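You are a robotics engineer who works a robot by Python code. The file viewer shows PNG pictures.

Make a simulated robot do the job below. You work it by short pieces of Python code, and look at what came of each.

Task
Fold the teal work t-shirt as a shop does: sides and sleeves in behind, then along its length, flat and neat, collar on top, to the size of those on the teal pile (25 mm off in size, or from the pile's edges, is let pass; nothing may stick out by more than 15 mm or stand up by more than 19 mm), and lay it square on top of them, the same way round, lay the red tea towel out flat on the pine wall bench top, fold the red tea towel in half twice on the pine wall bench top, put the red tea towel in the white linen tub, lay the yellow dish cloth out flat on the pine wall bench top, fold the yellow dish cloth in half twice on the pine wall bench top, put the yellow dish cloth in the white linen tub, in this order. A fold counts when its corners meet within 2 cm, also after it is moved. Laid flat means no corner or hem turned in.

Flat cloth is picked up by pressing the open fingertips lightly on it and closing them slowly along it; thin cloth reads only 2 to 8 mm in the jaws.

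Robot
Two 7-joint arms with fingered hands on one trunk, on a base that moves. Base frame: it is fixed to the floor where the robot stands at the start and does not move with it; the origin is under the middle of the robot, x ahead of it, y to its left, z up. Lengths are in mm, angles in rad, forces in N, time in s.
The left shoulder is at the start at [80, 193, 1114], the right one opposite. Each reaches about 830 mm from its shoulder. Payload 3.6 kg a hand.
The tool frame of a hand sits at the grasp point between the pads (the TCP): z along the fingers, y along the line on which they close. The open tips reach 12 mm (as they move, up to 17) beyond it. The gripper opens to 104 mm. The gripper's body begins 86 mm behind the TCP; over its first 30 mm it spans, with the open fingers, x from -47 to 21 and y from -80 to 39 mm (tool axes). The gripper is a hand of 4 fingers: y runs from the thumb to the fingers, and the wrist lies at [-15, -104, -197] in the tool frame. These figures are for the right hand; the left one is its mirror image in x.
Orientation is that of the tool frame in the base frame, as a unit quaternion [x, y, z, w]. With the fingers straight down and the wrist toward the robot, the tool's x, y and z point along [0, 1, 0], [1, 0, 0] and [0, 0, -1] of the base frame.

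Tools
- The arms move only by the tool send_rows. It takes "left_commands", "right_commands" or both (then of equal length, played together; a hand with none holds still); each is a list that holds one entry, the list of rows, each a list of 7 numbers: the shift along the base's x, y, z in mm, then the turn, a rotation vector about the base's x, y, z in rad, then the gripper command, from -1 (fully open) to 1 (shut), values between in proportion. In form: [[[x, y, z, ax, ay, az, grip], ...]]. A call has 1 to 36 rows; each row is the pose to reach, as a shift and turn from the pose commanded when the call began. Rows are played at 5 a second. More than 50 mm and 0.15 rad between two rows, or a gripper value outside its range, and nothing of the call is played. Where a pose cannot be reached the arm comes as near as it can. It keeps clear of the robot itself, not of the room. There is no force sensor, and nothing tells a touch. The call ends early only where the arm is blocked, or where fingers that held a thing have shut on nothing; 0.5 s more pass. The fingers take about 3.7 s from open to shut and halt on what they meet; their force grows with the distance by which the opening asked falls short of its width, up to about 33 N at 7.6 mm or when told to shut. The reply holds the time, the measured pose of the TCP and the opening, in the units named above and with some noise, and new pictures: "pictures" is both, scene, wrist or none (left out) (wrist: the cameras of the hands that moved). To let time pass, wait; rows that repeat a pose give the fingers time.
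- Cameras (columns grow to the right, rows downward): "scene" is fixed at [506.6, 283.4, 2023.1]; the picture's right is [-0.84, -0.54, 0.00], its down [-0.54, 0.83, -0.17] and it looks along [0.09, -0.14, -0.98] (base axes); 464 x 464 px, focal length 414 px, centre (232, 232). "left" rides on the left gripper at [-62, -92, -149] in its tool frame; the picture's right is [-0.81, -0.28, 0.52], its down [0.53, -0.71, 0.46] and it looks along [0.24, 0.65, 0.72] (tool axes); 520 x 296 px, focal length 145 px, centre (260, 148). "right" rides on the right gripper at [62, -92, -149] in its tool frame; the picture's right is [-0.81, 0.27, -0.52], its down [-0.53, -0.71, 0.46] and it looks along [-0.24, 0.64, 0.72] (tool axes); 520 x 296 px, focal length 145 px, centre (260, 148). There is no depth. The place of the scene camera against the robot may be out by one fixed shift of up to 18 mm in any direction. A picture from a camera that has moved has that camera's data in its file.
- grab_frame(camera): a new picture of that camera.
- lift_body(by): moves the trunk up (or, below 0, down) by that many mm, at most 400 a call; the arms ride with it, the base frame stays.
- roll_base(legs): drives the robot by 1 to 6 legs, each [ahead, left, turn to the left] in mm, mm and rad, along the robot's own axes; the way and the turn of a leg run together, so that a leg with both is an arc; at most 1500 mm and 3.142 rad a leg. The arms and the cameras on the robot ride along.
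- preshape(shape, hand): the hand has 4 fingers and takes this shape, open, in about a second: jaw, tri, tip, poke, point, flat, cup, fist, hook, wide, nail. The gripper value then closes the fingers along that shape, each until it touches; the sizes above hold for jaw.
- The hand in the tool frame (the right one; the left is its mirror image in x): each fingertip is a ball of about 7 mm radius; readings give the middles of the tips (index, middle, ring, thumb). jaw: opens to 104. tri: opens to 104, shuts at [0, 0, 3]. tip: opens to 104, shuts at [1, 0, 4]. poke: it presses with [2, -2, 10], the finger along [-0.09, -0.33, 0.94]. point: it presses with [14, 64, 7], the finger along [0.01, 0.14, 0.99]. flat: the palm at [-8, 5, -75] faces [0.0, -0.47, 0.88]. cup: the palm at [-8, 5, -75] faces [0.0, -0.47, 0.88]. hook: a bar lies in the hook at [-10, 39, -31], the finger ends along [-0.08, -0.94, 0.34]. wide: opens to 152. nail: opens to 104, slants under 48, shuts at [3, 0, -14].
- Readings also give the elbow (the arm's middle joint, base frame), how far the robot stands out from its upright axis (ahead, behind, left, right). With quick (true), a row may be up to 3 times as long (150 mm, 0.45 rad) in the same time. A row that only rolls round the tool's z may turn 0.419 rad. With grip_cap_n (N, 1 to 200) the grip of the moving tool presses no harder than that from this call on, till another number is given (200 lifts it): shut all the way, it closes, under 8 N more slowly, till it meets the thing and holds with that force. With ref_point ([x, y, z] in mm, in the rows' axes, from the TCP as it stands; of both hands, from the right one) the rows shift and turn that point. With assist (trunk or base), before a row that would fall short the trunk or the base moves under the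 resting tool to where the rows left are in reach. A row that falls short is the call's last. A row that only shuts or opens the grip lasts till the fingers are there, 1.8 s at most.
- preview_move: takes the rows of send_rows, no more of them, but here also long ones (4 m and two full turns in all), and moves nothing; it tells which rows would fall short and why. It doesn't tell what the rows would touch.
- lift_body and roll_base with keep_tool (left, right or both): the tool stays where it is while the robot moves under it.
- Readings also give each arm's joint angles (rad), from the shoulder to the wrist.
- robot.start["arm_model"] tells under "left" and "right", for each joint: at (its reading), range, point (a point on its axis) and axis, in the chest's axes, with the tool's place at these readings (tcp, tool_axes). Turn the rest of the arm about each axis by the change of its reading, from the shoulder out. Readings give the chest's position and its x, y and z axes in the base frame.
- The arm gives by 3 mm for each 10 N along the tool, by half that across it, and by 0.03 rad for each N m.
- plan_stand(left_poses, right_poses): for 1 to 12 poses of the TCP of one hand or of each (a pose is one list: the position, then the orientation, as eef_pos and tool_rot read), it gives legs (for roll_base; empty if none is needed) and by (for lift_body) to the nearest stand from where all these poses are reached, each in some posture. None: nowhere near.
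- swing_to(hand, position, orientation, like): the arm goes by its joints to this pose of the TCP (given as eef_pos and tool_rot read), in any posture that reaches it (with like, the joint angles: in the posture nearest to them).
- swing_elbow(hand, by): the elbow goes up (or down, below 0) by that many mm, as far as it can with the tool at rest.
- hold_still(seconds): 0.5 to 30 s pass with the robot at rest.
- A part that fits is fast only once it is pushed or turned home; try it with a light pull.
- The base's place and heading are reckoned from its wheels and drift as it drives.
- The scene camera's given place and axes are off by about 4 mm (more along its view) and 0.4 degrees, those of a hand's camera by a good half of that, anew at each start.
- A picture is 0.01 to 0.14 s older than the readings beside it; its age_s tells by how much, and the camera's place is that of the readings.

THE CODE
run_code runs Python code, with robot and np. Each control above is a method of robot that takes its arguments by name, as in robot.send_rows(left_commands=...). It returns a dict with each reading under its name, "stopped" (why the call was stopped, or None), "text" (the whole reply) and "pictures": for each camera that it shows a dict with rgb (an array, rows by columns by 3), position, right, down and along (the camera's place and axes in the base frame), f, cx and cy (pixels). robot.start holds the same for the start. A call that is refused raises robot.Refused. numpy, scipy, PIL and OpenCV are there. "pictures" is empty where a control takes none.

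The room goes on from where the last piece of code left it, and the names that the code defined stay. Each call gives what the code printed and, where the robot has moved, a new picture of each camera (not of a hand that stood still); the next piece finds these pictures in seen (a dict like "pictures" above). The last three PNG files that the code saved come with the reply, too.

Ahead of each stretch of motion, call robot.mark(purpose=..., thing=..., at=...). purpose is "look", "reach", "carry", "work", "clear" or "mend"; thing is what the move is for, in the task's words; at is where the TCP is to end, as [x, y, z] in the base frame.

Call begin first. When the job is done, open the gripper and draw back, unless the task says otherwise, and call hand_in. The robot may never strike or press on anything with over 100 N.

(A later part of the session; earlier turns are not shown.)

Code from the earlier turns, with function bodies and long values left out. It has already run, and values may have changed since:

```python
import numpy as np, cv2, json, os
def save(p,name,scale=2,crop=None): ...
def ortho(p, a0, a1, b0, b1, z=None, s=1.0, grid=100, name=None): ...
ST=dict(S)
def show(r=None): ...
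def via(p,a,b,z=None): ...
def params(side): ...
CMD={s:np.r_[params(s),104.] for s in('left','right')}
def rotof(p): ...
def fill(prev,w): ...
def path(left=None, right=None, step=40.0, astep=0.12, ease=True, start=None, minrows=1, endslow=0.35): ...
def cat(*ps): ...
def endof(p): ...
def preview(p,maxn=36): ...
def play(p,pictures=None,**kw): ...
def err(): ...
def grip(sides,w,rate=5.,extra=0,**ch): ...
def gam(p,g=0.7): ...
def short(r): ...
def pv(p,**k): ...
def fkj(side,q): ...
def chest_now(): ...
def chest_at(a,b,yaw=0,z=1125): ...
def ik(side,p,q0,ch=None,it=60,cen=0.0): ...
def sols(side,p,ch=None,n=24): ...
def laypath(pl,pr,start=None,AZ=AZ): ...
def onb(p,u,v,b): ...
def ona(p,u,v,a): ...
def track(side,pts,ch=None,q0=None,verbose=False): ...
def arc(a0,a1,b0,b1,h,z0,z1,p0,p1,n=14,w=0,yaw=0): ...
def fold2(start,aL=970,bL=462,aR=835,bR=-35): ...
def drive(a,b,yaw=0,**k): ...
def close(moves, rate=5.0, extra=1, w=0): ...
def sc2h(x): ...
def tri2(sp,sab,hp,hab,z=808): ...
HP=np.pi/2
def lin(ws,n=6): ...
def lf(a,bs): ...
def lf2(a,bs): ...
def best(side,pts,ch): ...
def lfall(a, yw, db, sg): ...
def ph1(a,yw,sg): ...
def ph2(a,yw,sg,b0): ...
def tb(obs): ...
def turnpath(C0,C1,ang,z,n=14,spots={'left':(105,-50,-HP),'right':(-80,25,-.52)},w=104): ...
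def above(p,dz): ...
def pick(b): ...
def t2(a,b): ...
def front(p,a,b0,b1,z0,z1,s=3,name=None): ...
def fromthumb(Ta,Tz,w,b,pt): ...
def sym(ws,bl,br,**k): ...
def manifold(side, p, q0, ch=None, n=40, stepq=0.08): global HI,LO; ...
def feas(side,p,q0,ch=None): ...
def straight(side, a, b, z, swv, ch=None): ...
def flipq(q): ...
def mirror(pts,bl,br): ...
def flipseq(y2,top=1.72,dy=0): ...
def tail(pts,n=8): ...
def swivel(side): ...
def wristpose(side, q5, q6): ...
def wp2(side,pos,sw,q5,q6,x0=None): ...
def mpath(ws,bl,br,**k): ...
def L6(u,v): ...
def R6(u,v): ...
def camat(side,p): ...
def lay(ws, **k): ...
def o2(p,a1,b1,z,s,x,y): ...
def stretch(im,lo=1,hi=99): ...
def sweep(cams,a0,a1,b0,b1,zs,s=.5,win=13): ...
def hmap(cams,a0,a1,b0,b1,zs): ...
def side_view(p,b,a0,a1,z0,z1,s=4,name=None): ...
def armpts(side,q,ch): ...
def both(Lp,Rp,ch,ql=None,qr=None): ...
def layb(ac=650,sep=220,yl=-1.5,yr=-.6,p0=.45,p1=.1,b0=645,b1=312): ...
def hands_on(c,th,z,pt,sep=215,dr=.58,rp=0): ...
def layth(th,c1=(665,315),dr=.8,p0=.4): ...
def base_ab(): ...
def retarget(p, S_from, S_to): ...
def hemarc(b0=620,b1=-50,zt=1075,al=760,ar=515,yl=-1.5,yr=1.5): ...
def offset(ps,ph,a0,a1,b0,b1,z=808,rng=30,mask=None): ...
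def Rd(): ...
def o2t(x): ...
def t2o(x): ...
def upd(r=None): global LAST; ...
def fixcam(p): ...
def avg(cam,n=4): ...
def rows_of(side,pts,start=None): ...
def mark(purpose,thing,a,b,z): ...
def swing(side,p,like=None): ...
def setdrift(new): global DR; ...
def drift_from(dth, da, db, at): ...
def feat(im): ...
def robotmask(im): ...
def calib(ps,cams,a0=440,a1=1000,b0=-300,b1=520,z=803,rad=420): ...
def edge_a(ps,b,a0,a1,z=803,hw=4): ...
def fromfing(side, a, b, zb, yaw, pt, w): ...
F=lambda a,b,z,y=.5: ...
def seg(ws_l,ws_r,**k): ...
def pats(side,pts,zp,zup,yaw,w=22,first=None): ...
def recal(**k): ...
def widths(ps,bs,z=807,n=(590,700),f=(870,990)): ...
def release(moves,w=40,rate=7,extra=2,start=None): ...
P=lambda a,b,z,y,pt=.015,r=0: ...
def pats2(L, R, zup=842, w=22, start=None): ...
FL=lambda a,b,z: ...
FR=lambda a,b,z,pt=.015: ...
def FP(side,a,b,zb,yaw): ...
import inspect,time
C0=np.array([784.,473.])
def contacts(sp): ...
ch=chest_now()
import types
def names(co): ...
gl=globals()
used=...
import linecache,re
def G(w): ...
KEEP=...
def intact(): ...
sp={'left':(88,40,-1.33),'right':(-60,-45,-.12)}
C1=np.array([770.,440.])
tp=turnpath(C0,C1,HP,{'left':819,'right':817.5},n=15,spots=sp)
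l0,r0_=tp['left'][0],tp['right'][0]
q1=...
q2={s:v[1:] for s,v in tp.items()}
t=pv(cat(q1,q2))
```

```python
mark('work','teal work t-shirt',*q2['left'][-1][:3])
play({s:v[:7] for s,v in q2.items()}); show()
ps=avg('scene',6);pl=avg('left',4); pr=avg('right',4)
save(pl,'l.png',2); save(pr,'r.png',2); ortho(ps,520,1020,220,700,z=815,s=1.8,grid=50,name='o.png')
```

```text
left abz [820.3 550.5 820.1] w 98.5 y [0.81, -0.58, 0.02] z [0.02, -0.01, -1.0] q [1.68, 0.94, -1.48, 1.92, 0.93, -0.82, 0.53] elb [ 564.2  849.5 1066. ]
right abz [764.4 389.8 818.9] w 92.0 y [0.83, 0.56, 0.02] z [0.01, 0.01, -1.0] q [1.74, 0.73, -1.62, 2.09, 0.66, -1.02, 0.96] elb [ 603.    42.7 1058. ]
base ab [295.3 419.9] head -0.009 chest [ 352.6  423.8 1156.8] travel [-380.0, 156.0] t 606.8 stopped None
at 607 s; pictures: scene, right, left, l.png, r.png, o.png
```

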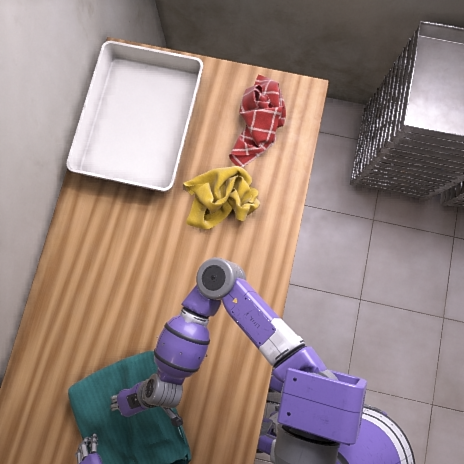

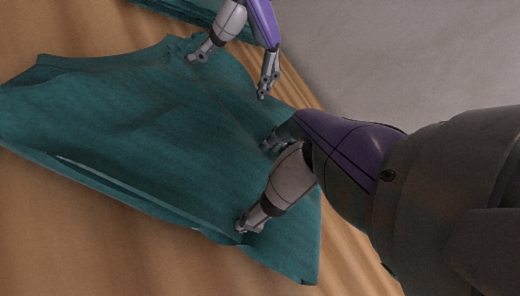

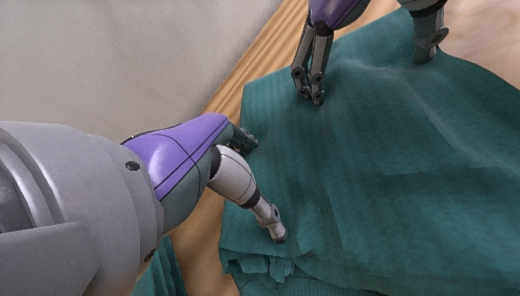

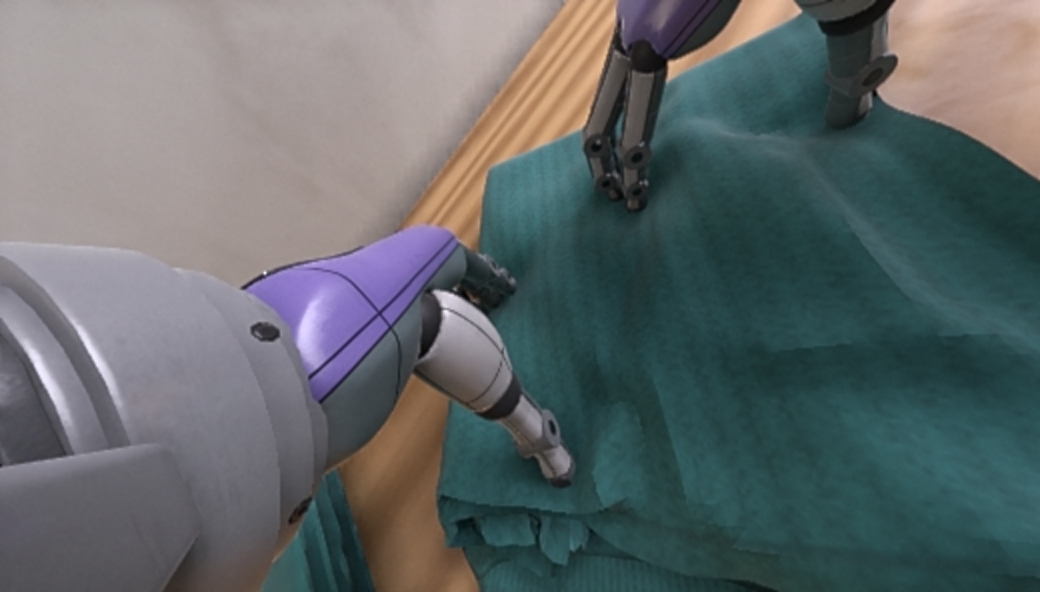

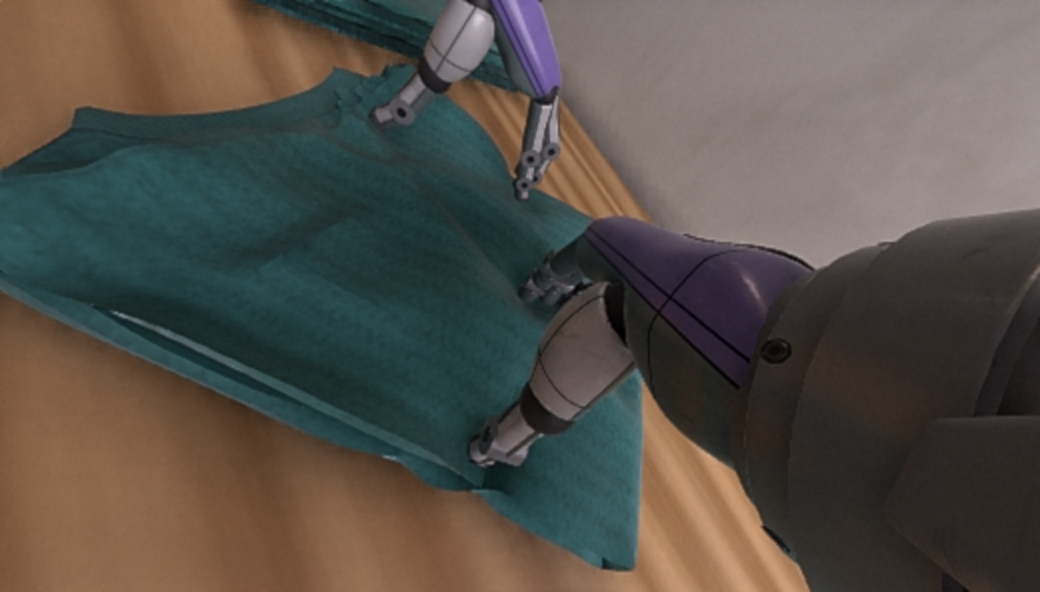

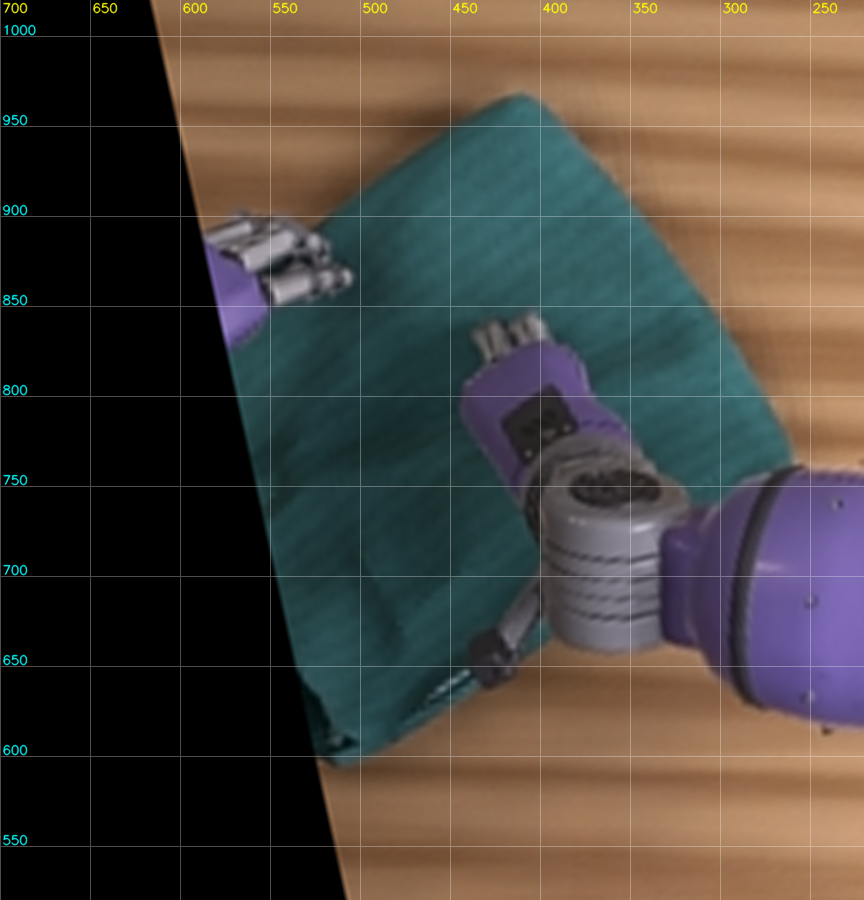

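```python
play({s:v[7:] for s,v in q2.items()}); show()
ps=avg('scene',6);pl=avg('left',4); pr=avg('right',4)
save(pl,'l.png',2); save(pr,'r.png',2); ortho(ps,520,1020,220,700,z=815,s=1.8,grid=50,name='o.png')
```

```text
left abz [731.1 528.2 820.3] w 99.3 y [0.97, 0.24, 0.02] z [0.02, 0.0, -1.0] q [1.48, 0.74, -1.44, 2.3, 0.39, -1.74, 1.67] elb [ 581.  804. 1007.]
right abz [815.5 379.4 819.3] w 91.3 y [0.12, 0.99, 0.02] z [0.0, 0.02, -1.0] q [1.86, 0.65, -1.65, 1.55, 1.83, -0.8, -0.75] elb [ 626.6   63.4 1083. ]
base ab [295.3 419.9] head -0.009 chest [ 352.7  423.8 1156.3] travel [-380.0, 156.0] t 611.7 stopped None
at 612 s; pictures: scene, right, left, l.png, r.png, o.png
```

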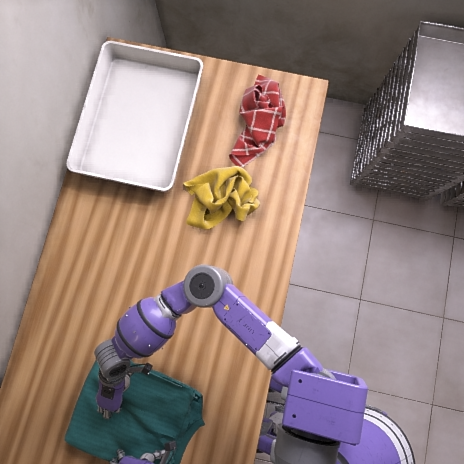

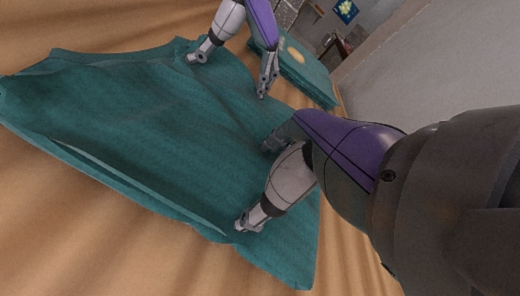

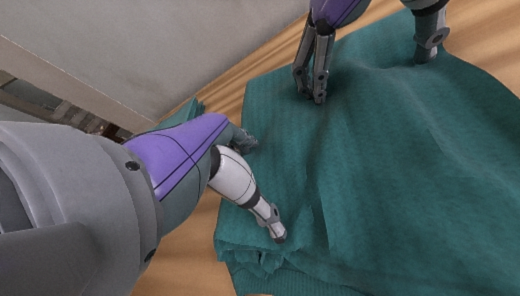

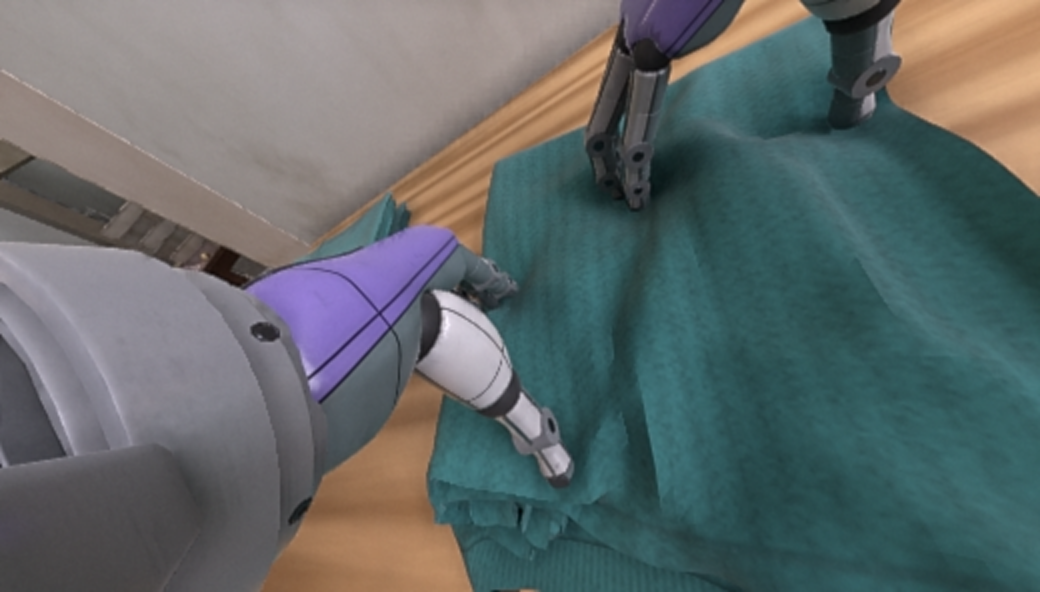

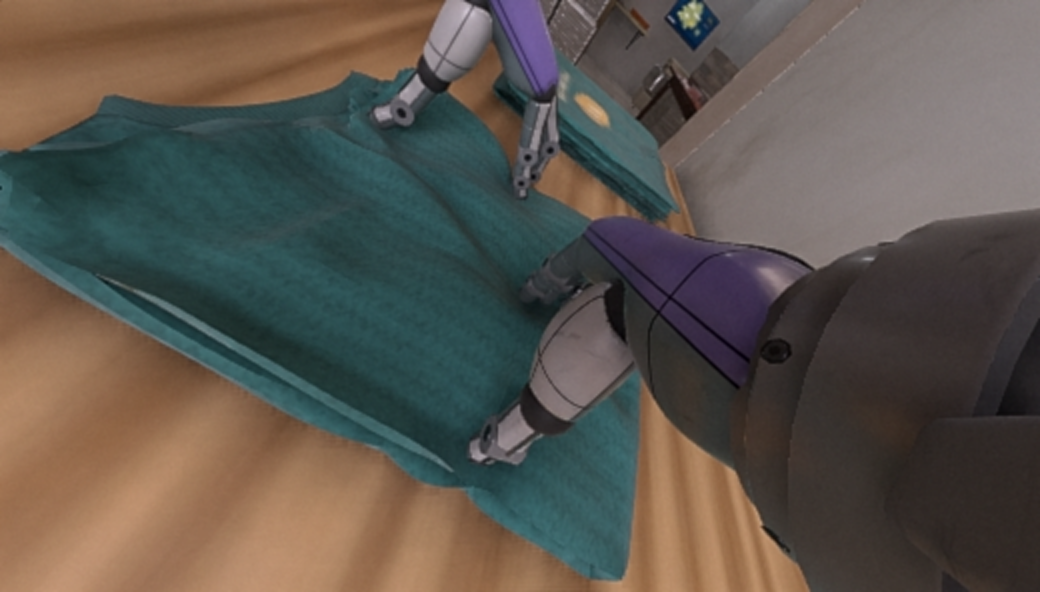

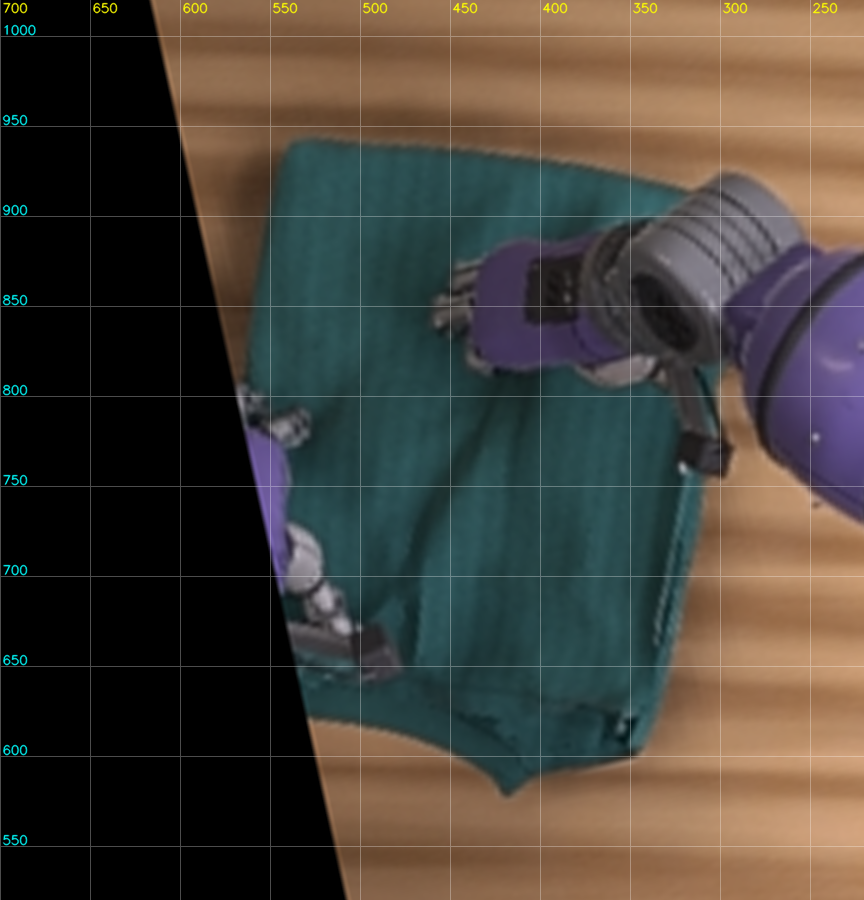

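```python
q1=path(left=[dict(z=850),dict(a=722,b=560,z=862,yaw=-.42)],right=[dict(z=850),dict(a=705,b=368,z=862,yaw=.1)],astep=.14)
t=pv(q1);print(t)
if 'every row' in t and intact():
    mark('reach','teal work t-shirt',722,560,862); play(q1); show()
    ps=avg('scene',6);pl=avg('left',4); pr=avg('right',4)
    ortho(pl,540,980,260,680,z=818,s=2,grid=50,name='l.png'); ortho(pr,540,980,260,680,z=818,s=2,grid=50,name='r.png'); ortho(ps,540,980,260,680,z=815,s=2,grid=50,name='o.png')
```

```text
13 rows: every row is in reach
left abz [721.9 559.7 862.3] w 97.0 y [0.91, -0.41, 0.02] z [0.02, -0.01, -1.0] q [1.58, 1.12, -1.38, 2.4, 0.69, -1.13, 0.98] elb [ 517.5  883.6 1073. ]
right abz [704.5 368.1 862.3] w 103.7 y [1.0, 0.1, 0.02] z [0.02, -0.0, -1.0] q [1.84, 0.68, -1.69, 2.41, 0.57, -1.59, 1.64] elb [ 618.7   55.4 1078. ]
base ab [295.3 419.9] head -0.009 chest [ 353.   423.9 1156.4] travel [-380.0, 156.0] t 618.6 stopped None
at 619 s; pictures: scene, right, left, l.png, r.png, o.png
```

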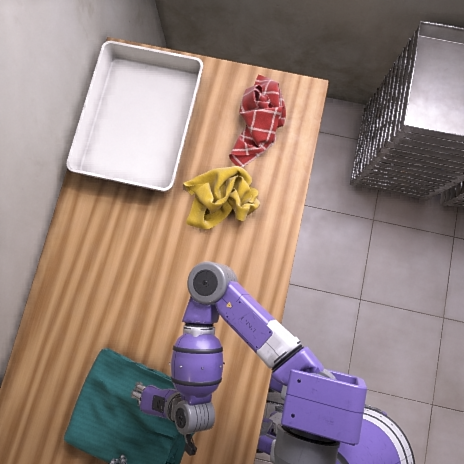

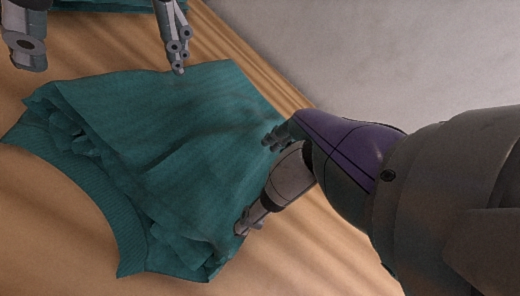

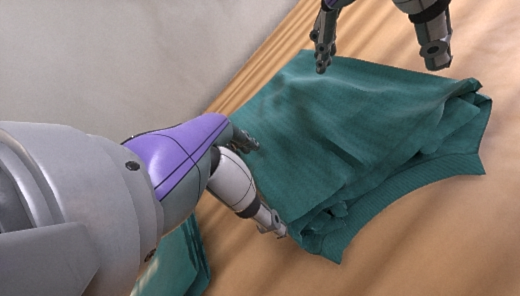

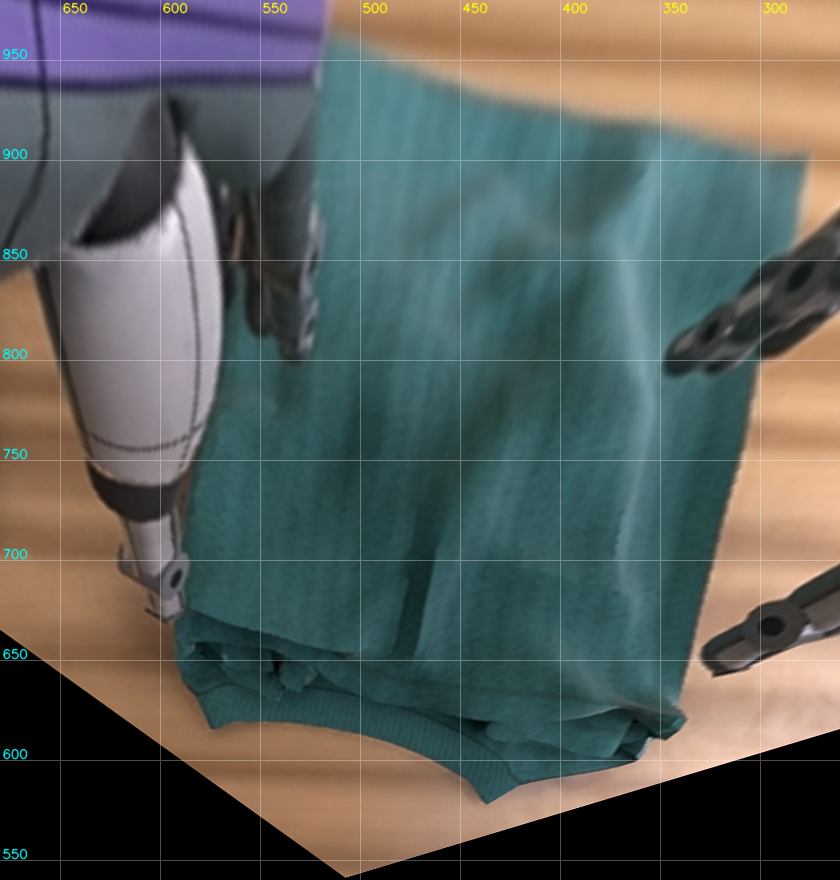

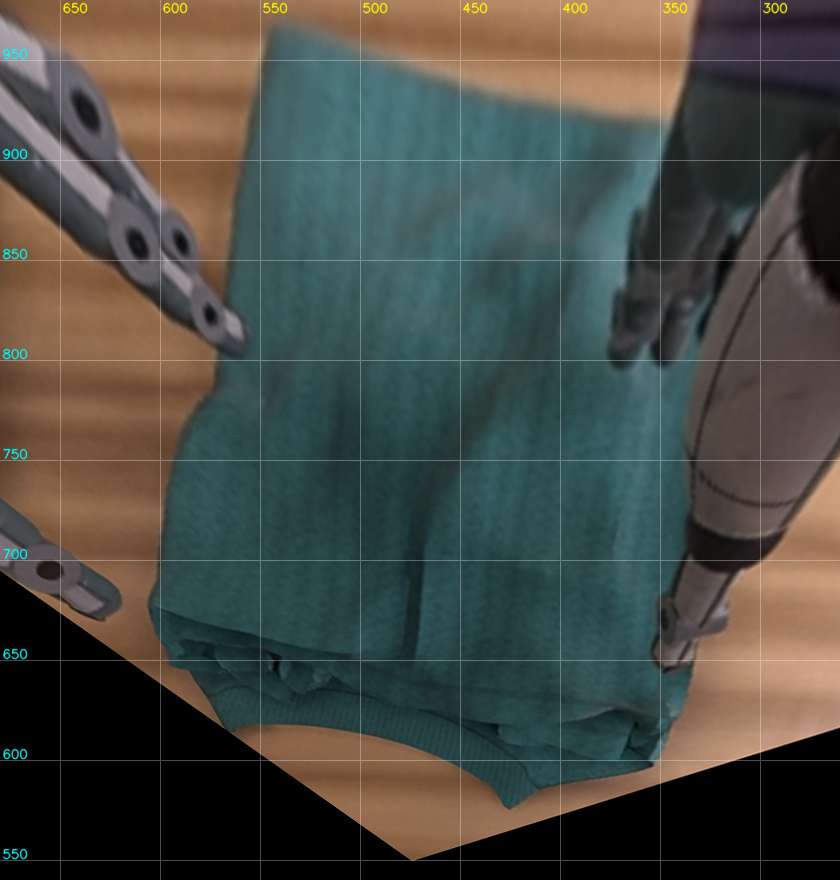

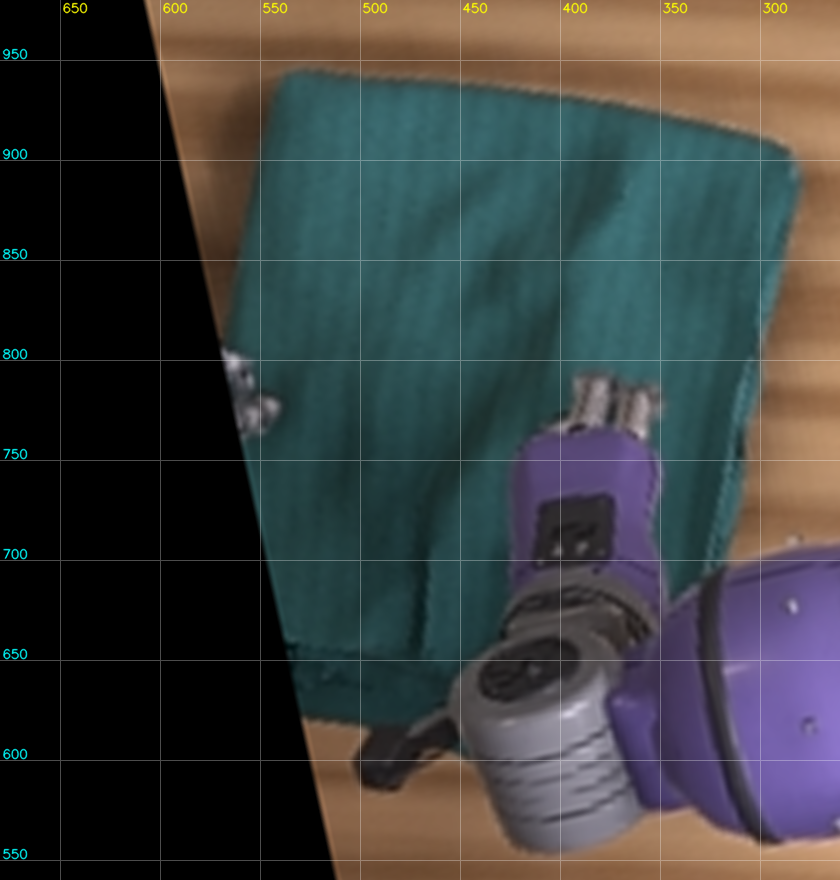

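```python
ks=sorted([k for k in linecache.cache if re.fullmatch(r'code\d+',k)],key=lambda k:int(k[4:]))
lA=np.array([757.,553.]);rA=np.array([726.,353.]);yl,yr=-.3,-.08
def rig(th,spread,da,db=0):
    c=(lA+rA)/2;Rm=np.array([[np.cos(th),-np.sin(th)],[np.sin(th),np.cos(th)]]);u=np.array([np.sin(.21),np.cos(.21)])
    l=c+Rm@(lA-c+u*spread/2)+[da,db];r=c+Rm@(rA-c-u*spread/2)+[da,db]
    return dict(a=l[0],b=l[1],yaw=yl+th+spread/2*-.002),dict(a=r[0],b=r[1],yaw=yr+th+spread/2*.002)
w0=rig(0,0,0);w1=rig(.05,8,-3);w2=rig(.23,9,-20,0)
q1=path(left=[{**w0[0],'z':848},dict(z=819)],right=[{**w0[1],'z':848},dict(z=818)],step=25)
q2=path(left=[w1[0],w2[0]],right=[w1[1],w2[1]],start=endof(q1),step=8,astep=.04)
t=pv(cat(q1,q2));print(t,w2)
if 'every row' in t and intact():
    mark('work','teal work t-shirt',w2[0]['a'],w2[0]['b'],819); play(cat(q1,q2)); show()
    ps=avg('scene',6);pl=avg('left',4); pr=avg('right',4)
    ortho(pl,540,980,260,680,z=818,s=2,grid=50,name='l.png'); ortho(pr,540,980,260,680,z=818,s=2,grid=50,name='r.png'); ortho(ps,540,980,260,680,z=815,s=2,grid=50,name='o.png')
```

```text
13 rows: every row is in reach ({'a': np.float64(713.7040827689444), 'b': np.float64(558.3993911453325), 'yaw': -0.07899999999999999}, {'a': np.float64(729.2959172310556), 'b': np.float64(347.6006088546675), 'yaw': 0.15900000000000003})
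left abz [714.4 558.1 820.3] w 91.5 y [1.0, -0.08, 0.02] z [0.02, -0.01, -1.0] q [1.44, 1.0, -1.41, 2.4, 0.4, -1.4, 1.37] elb [ 531.3  861.3 1033. ]
right abz [729.6 347.4 818.7] w 104.0 y [0.99, 0.16, 0.02] z [0.02, -0.0, -1.0] q [1.79, 0.77, -1.76, 2.29, 0.47, -1.36, 1.54] elb [ 598.9   33.5 1068. ]
base ab [295.3 419.9] head -0.009 chest [ 352.8  423.8 1155.9] travel [-380.0, 156.0] t 624.2 stopped None
at 625 s; pictures: scene, right, left, l.png, r.png, o.png
```

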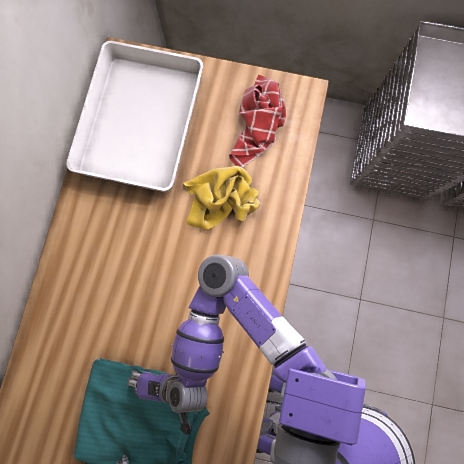

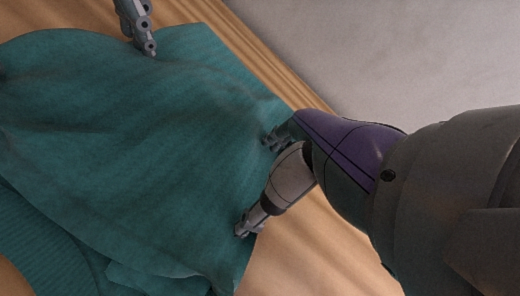

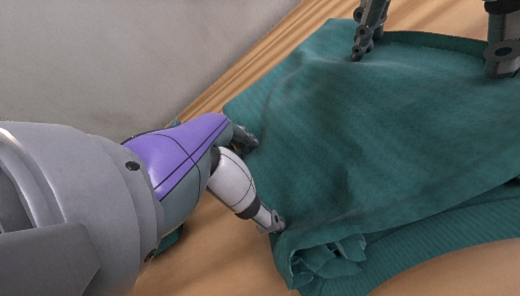

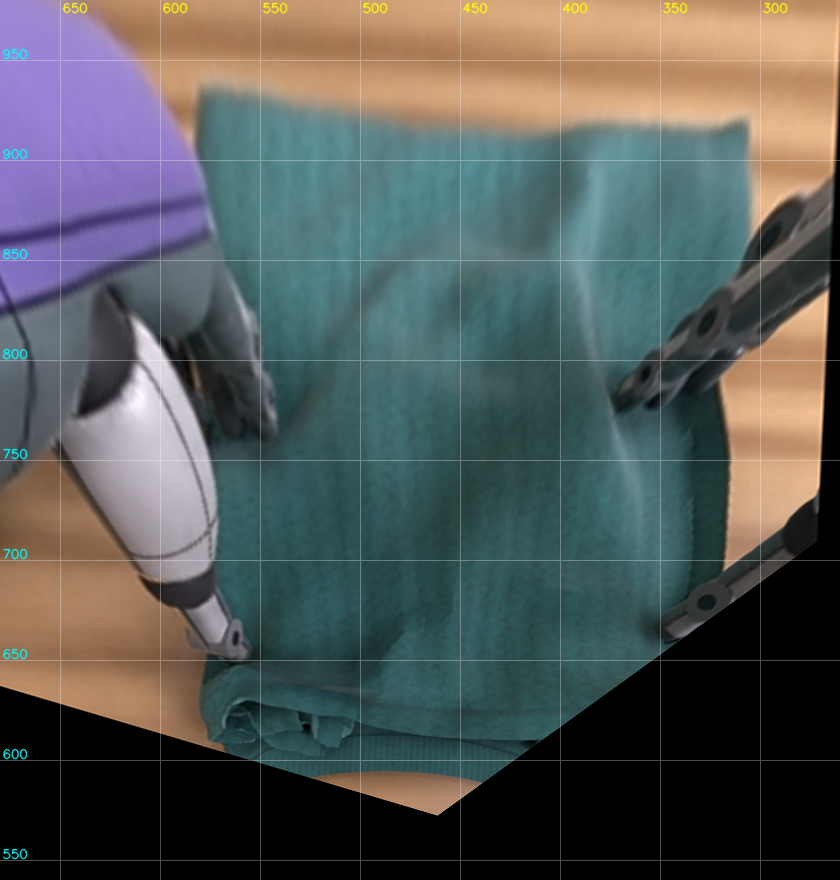

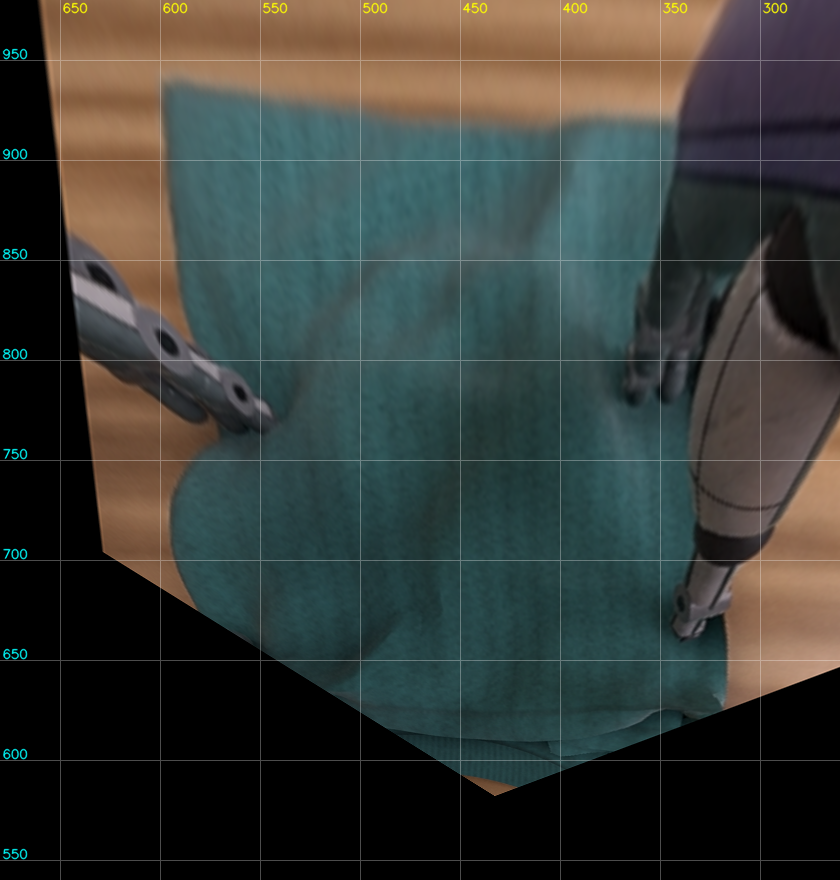

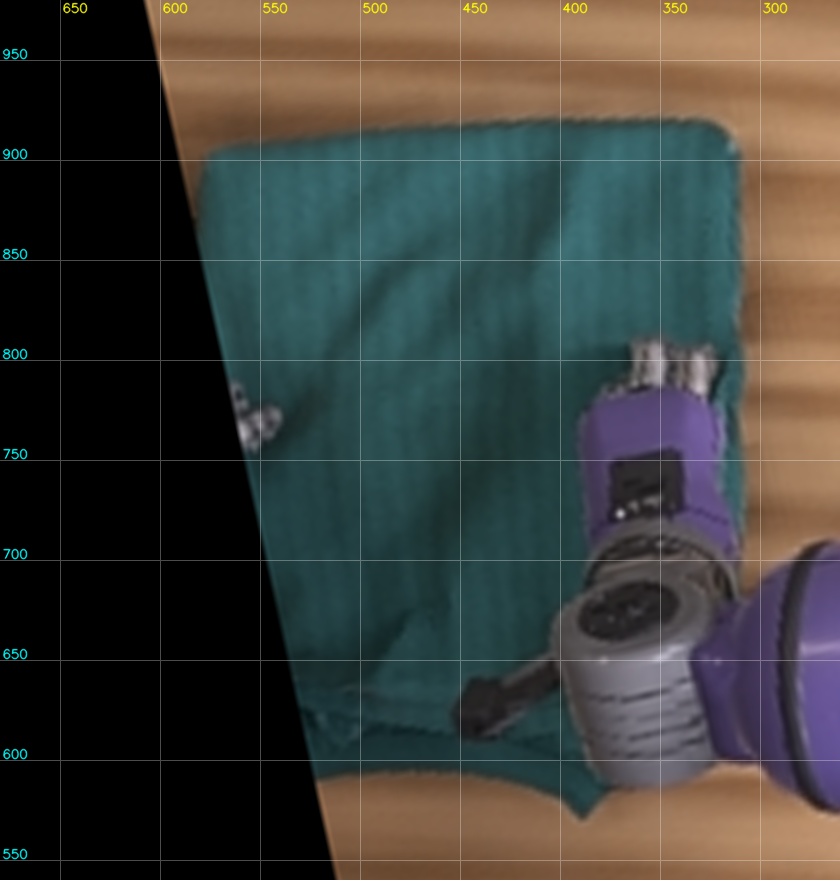

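```python
mark('work','teal work t-shirt',486,558,819)
drive(295.3-227,419.9,-0.009); show()
ps=avg('scene',6);pl=avg('left',4); pr=avg('right',4)
save(pl,'l.png',2); save(pr,'r.png',2); ortho(ps,320,760,260,680,z=815,s=2,grid=50,name='o.png')
```

```text
left abz [480.8 559.2 821. ] w 91.0 y [1.0, -0.07, 0.02] z [0.02, 0.0, -1.0] q [1.44, 0.99, -1.41, 2.41, 0.4, -1.42, 1.37] elb [ 298.5  860.4 1032. ]
right abz [497.4 349.1 819.1] w 90.2 y [0.99, 0.16, 0.02] z [0.02, 0.0, -1.0] q [1.79, 0.77, -1.76, 2.3, 0.47, -1.36, 1.54] elb [ 368.7   33.9 1068. ]
base ab [ 64.9 422.3] head -0.001 chest [ 120.5  423.8 1156. ] travel [-379.0, 157.0] t 632.5 stopped None
at 633 s; pictures: scene, right, left, l.png, r.png, o.png
```

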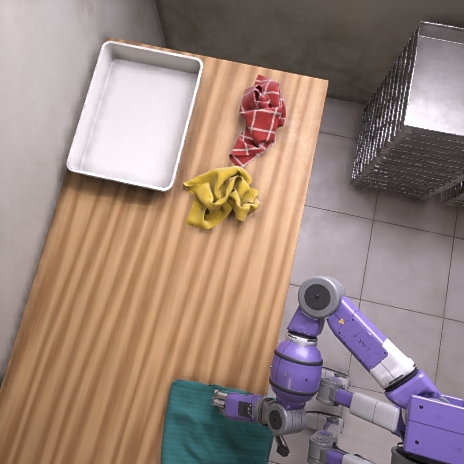

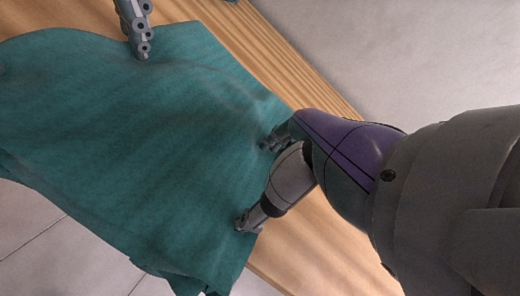

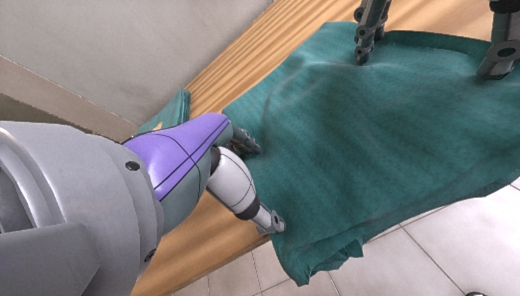

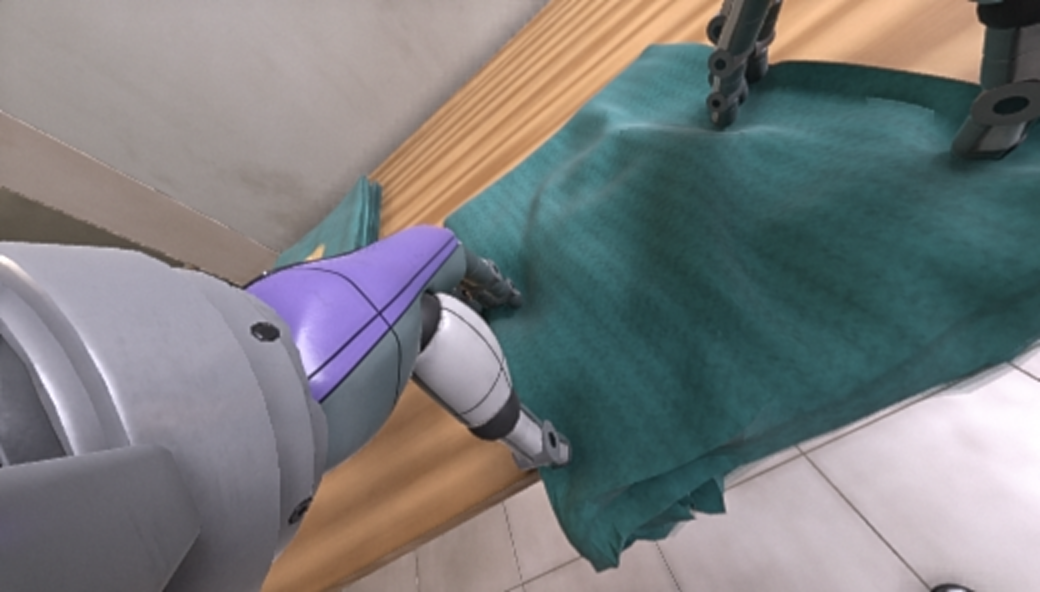

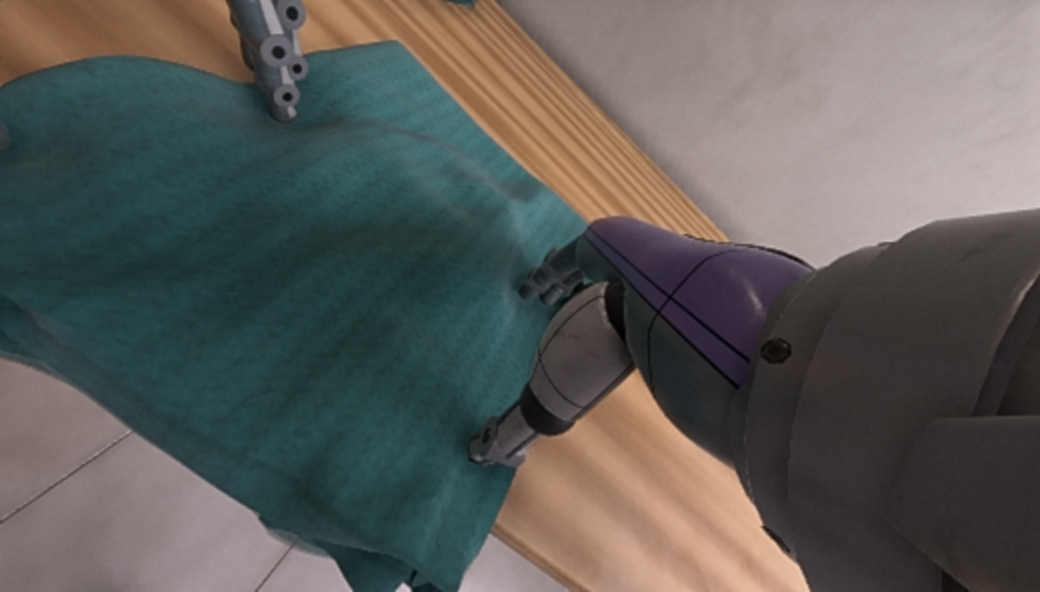

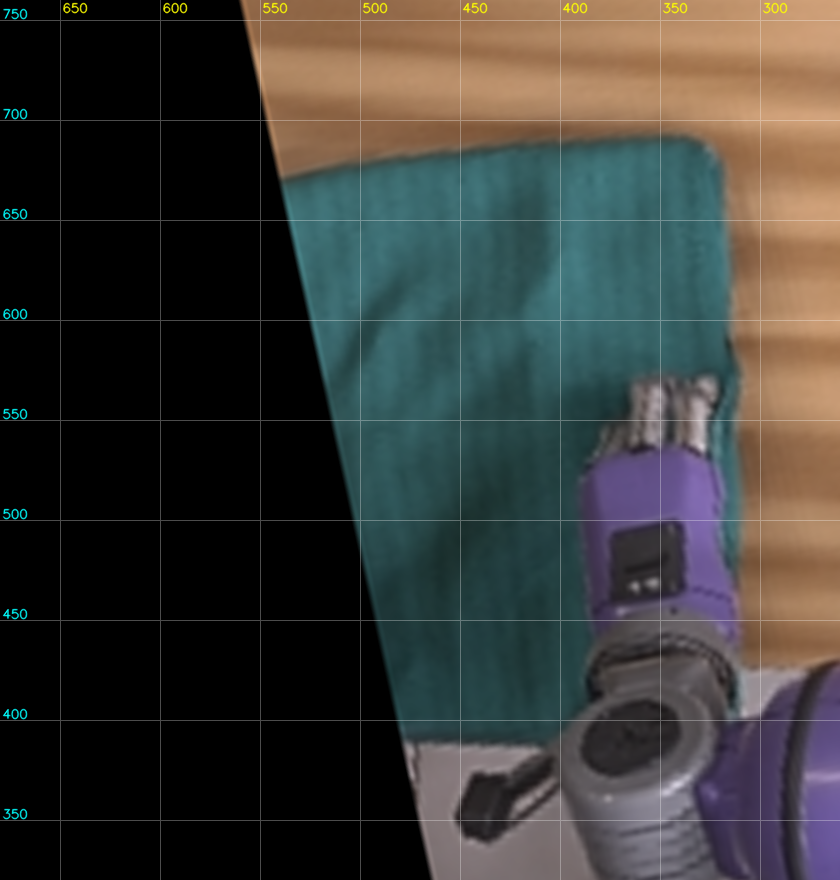

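```python
def simtrack(side,pts,chs,q0,cen=0.):
    q=np.array(q0,float);out=[]
    for p,c_ in zip(pts,chs):
        q,e,el=ik(side,p,q,c_,it=16,cen=cen);out.append(np.r_[q,e,el])
    return np.array(out)
def scoopway(b,pt,yw=0):
    return [(400,b,880,yw,.3,0,96),(325,b,830,yw,1.0,0,96),fromthumb(385,725,104,b,pt),fromthumb(440,728,104,b,pt),fromthumb(414,788,34,b,pt-.05),(421,b,808,0,pt-.1,0,0),(421,b,840,0,pt-.15,0,0),(440,b,920,0,pt-.4,0,0),(490,b,1040,0,.7,0,0),(500,b,1150,0,.35,0,0)]
for ba,cz in[(-30,1056),(-30,1156),(-100,1056),(-100,1000),(-30,1000)]:
  for pt in (1.45,1.7):
    st={'left':np.array([480+ba-65,557,880,0,0,0,96.])}
    pp=path(left=scoopway(557,pt),start=st,step=25)['left']
    for cen in (0,.25):
        o=simtrack('left',pp,[chest_at(ba,447,0,cz)]*len(pp),ST['left_joint angles'],cen)
        k=np.argmax(pp[:,4]);print(ba,cz,pt,cen,'err',o[:,7].max().round(),'q6 max',o[:,5].max().round(2),'q5 max',o[:,4].max().round(2),'at scoop',o[k,:7].round(1),o[k,8:].round(),'end',o[-1,:7].round(1))
```

```text
-30 1056 1.45 0 err 173.0 q6 max -1.78 q5 max 1.08 at scoop [ 1.4  0.7 -2.1  2.  -1.5 -2.   1.9] [237. 818. 851.] end [ 2.5  0.6 -0.9  2.   1.1 -1.9  1.1]
-30 1056 1.45 0.25 err 189.0 q6 max -0.88 q5 max 1.13 at scoop [ 0.6  0.7 -1.   2.  -1.9 -1.3  2. ] [ 60. 814. 784.] end [ 2.6  0.7 -1.   2.   1.1 -1.8  1.1]
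-30 1056 1.7 0 err 172.0 q6 max -1.71 q5 max 1.01 at scoop [ 1.3  0.6 -1.9  1.8 -1.8 -2.   1.9] [216. 806. 824.] end [ 2.4  0.6 -0.8  2.   1.  -2.   1. ]
-30 1056 1.7 0.25 err 187.0 q6 max -0.9 q5 max 1.13 at scoop [ 0.7  0.6 -1.2  1.8 -2.1 -1.5  2.1] [ 89. 804. 778.] end [ 2.6  0.7 -1.   2.   1.1 -1.8  1.1]
-30 1156 1.45 0 err 29.0 q6 max -1.61 q5 max 0.89 at scoop [ 1.1  0.6 -1.9  1.5 -1.5 -1.9  2.2] [184. 781. 904.] end [ 2.1  0.7 -1.   2.2  0.9 -1.8  1.2]
-30 1156 1.45 0.25 err 30.0 q6 max -0.89 q5 max 0.89 at scoop [ 0.6  0.5 -1.2  1.5 -2.  -1.4  2.3] [ 73. 777. 866.] end [ 2.1  0.7 -1.   2.2  0.9 -1.8  1.2]
-30 1156 1.7 0 err 28.0 q6 max -1.53 q5 max 0.82 at scoop [ 0.9  0.5 -1.8  1.2 -1.8 -2.   2.3] [162. 750. 878.] end [ 2.   0.7 -0.9  2.2  0.8 -1.9  1.1]
-30 1156 1.7 0.25 err 29.0 q6 max -0.9 q5 max 0.9 at scoop [ 0.7  0.4 -1.3  1.2 -2.1 -1.7  2.4] [ 97. 746. 856.] end [ 2.1  0.7 -1.1  2.2  0.9 -1.8  1.2]
-100 1056 1.45 0 err 89.0 q6 max -1.55 q5 max 1.0 at scoop [ 1.4  0.7 -1.9  1.9 -1.4 -1.8  2. ] [167. 820. 852.] end [ 2.5  0.6 -1.   1.8  1.  -1.7  1. ]
-100 1056 1.45 0.25 err 93.0 q6 max -0.86 q5 max 0.96 at scoop [ 0.7  0.6 -1.   1.9 -1.9 -1.2  2. ] [ 29. 800. 776.] end [ 2.5  0.6 -1.   1.8  1.  -1.8  0.9]
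-100 1056 1.7 0 err 88.0 q6 max -1.54 q5 max 1.0 at scoop [ 1.4  0.6 -1.9  1.7 -1.7 -1.9  2.1] [168. 797. 833.] end [ 2.5  0.6 -1.1  1.8  1.  -1.7  1. ]
-100 1056 1.7 0.25 err 91.0 q6 max -0.86 q5 max 0.97 at scoop [ 0.8  0.6 -1.1  1.7 -2.  -1.5  2.2] [ 60. 790. 776.] end [ 2.5  0.6 -1.   1.8  1.  -1.8  0.9]
-100 1000 1.45 0 err 162.0 q6 max -1.57 q5 max 1.17 at scoop [ 1.7  0.7 -2.1  2.1 -1.4 -1.9  1.9] [212. 828. 838.] end [ 2.8  0.6 -1.2  1.6  1.1 -1.7  0.9]
-100 1000 1.45 0.25 err 171.0 q6 max -0.84 q5 max 1.21 at scoop [ 0.7  0.6 -0.9  2.1 -1.8 -1.   1.9] [ 22. 805. 720.] end [ 2.7  0.5 -0.9  1.6  1.  -1.8  0.9]
-100 1000 1.7 0 err 160.0 q6 max -1.56 q5 max 1.17 at scoop [ 1.7  0.7 -2.1  1.9 -1.6 -2.   1.9] [211. 811. 818.] end [ 2.8  0.6 -1.2  1.6  1.2 -1.7  0.9]
-100 1000 1.7 0.25 err 170.0 q6 max -0.87 q5 max 1.21 at scoop [ 0.9  0.7 -1.1  1.9 -2.  -1.3  2.1] [ 57. 810. 727.] end [ 2.7  0.5 -0.9  1.6  1.  -1.8  0.9]
-30 1000 1.45 0 err 210.0 q6 max -1.82 q5 max 1.16 at scoop [ 1.5  0.8 -2.   2.2 -1.6 -1.9  1.7] [242. 839. 807.] end [ 2.7  0.5 -0.8  1.8  1.1 -2.   1. ]
-30 1000 1.45 0.25 err 239.0 q6 max -0.86 q5 max 1.19 at scoop [ 0.6  0.7 -0.9  2.2 -1.9 -1.2  1.8] [ 55. 823. 733.] end [ 2.8  0.6 -1.   1.8  1.2 -1.9  1. ]
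-30 1000 1.7 0 err 209.0 q6 max -1.79 q5 max 1.16 at scoop [ 1.5  0.7 -2.   2.  -1.8 -2.   1.8] [245. 823. 794.] end [ 2.7  0.5 -0.8  1.8  1.1 -2.   1. ]
-30 1000 1.7 0.25 err 238.0 q6 max -0.9 q5 max 1.19 at scoop [ 0.7  0.7 -1.1  2.  -2.1 -1.4  2. ] [ 88. 823. 732.] end [ 2.8  0.6 -1.   1.8  1.2 -1.9  1. ]
at 633 s; pictures: none, as the robot has not moved
```

```python
q1=path(left=[dict(z=850),dict(z=885,a=490,b=560,yaw=0,pitch=.2,w=96)],right=[dict(z=850),dict(z=885,a=490,b=340,yaw=0,pitch=.2,w=96)],step=35)
t=pv(q1);print(t)
if 'every row' in t and intact():
    mark('reach','teal work t-shirt',330,560,815); play(q1)
    drive(-70,450,0); show()
    ps=avg('scene',6);pl=avg('left',4); pr=avg('right',4)
    save(pl,'l.png',2); save(pr,'r.png',2); ortho(ps,320,760,260,680,z=815,s=2,grid=50,name='o.png')
```

```text
5 rows: left hand would fall short: row 4, 5 (row 4: joint 4 at its end (1 is at the shoulder); short by 6.0 mm and 0.052 rad; the last pose is in reach with the trunk moved by 50.0 mm; with assist the robot looks for a place from which t
at 636 s; pictures: scene
```

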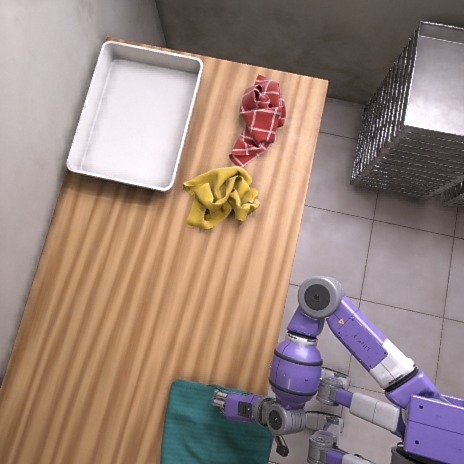

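```python
q1=path(left=[dict(z=845),dict(z=868,a=505,b=560,yaw=0,w=96)],right=[dict(z=845),dict(z=868,a=505,b=340,yaw=0,w=96)],step=35)
t=pv(q1);print(t)
if 'every row' in t and intact():
    mark('reach','teal work t-shirt',330,560,815); play(q1)
    drive(-110,447,0); show()
    ps=avg('scene',6);pl=avg('left',4); pr=avg('right',4)
    save(pl,'l.png',2); save(pr,'r.png',2); ortho(ps,320,760,260,680,z=815,s=2,grid=50,name='o.png')
```

```text
4 rows: every row is in reach
left abz [330.2 584.5 867.8] w 94.9 y [1.0, 0.0, 0.02] z [0.02, -0.0, -1.0] q [1.54, 0.95, -1.31, 2.4, 0.56, -1.54, 1.37] elb [ 143.1  877.4 1045. ]
right abz [330.1 364.4 867.9] w 95.9 y [1.0, 0.0, 0.02] z [0.02, -0.0, -1.0] q [1.87, 0.76, -1.67, 2.34, 0.62, -1.54, 1.63] elb [ 203.1   61.6 1090. ]
base ab [-107.4  448.4] head -0.006 chest [ -54.3  448.3 1155.7] travel [-379.0, 157.0] t 640.9 stopped None
at 641 s; pictures: scene, right, left, l.png, r.png, o.png
```

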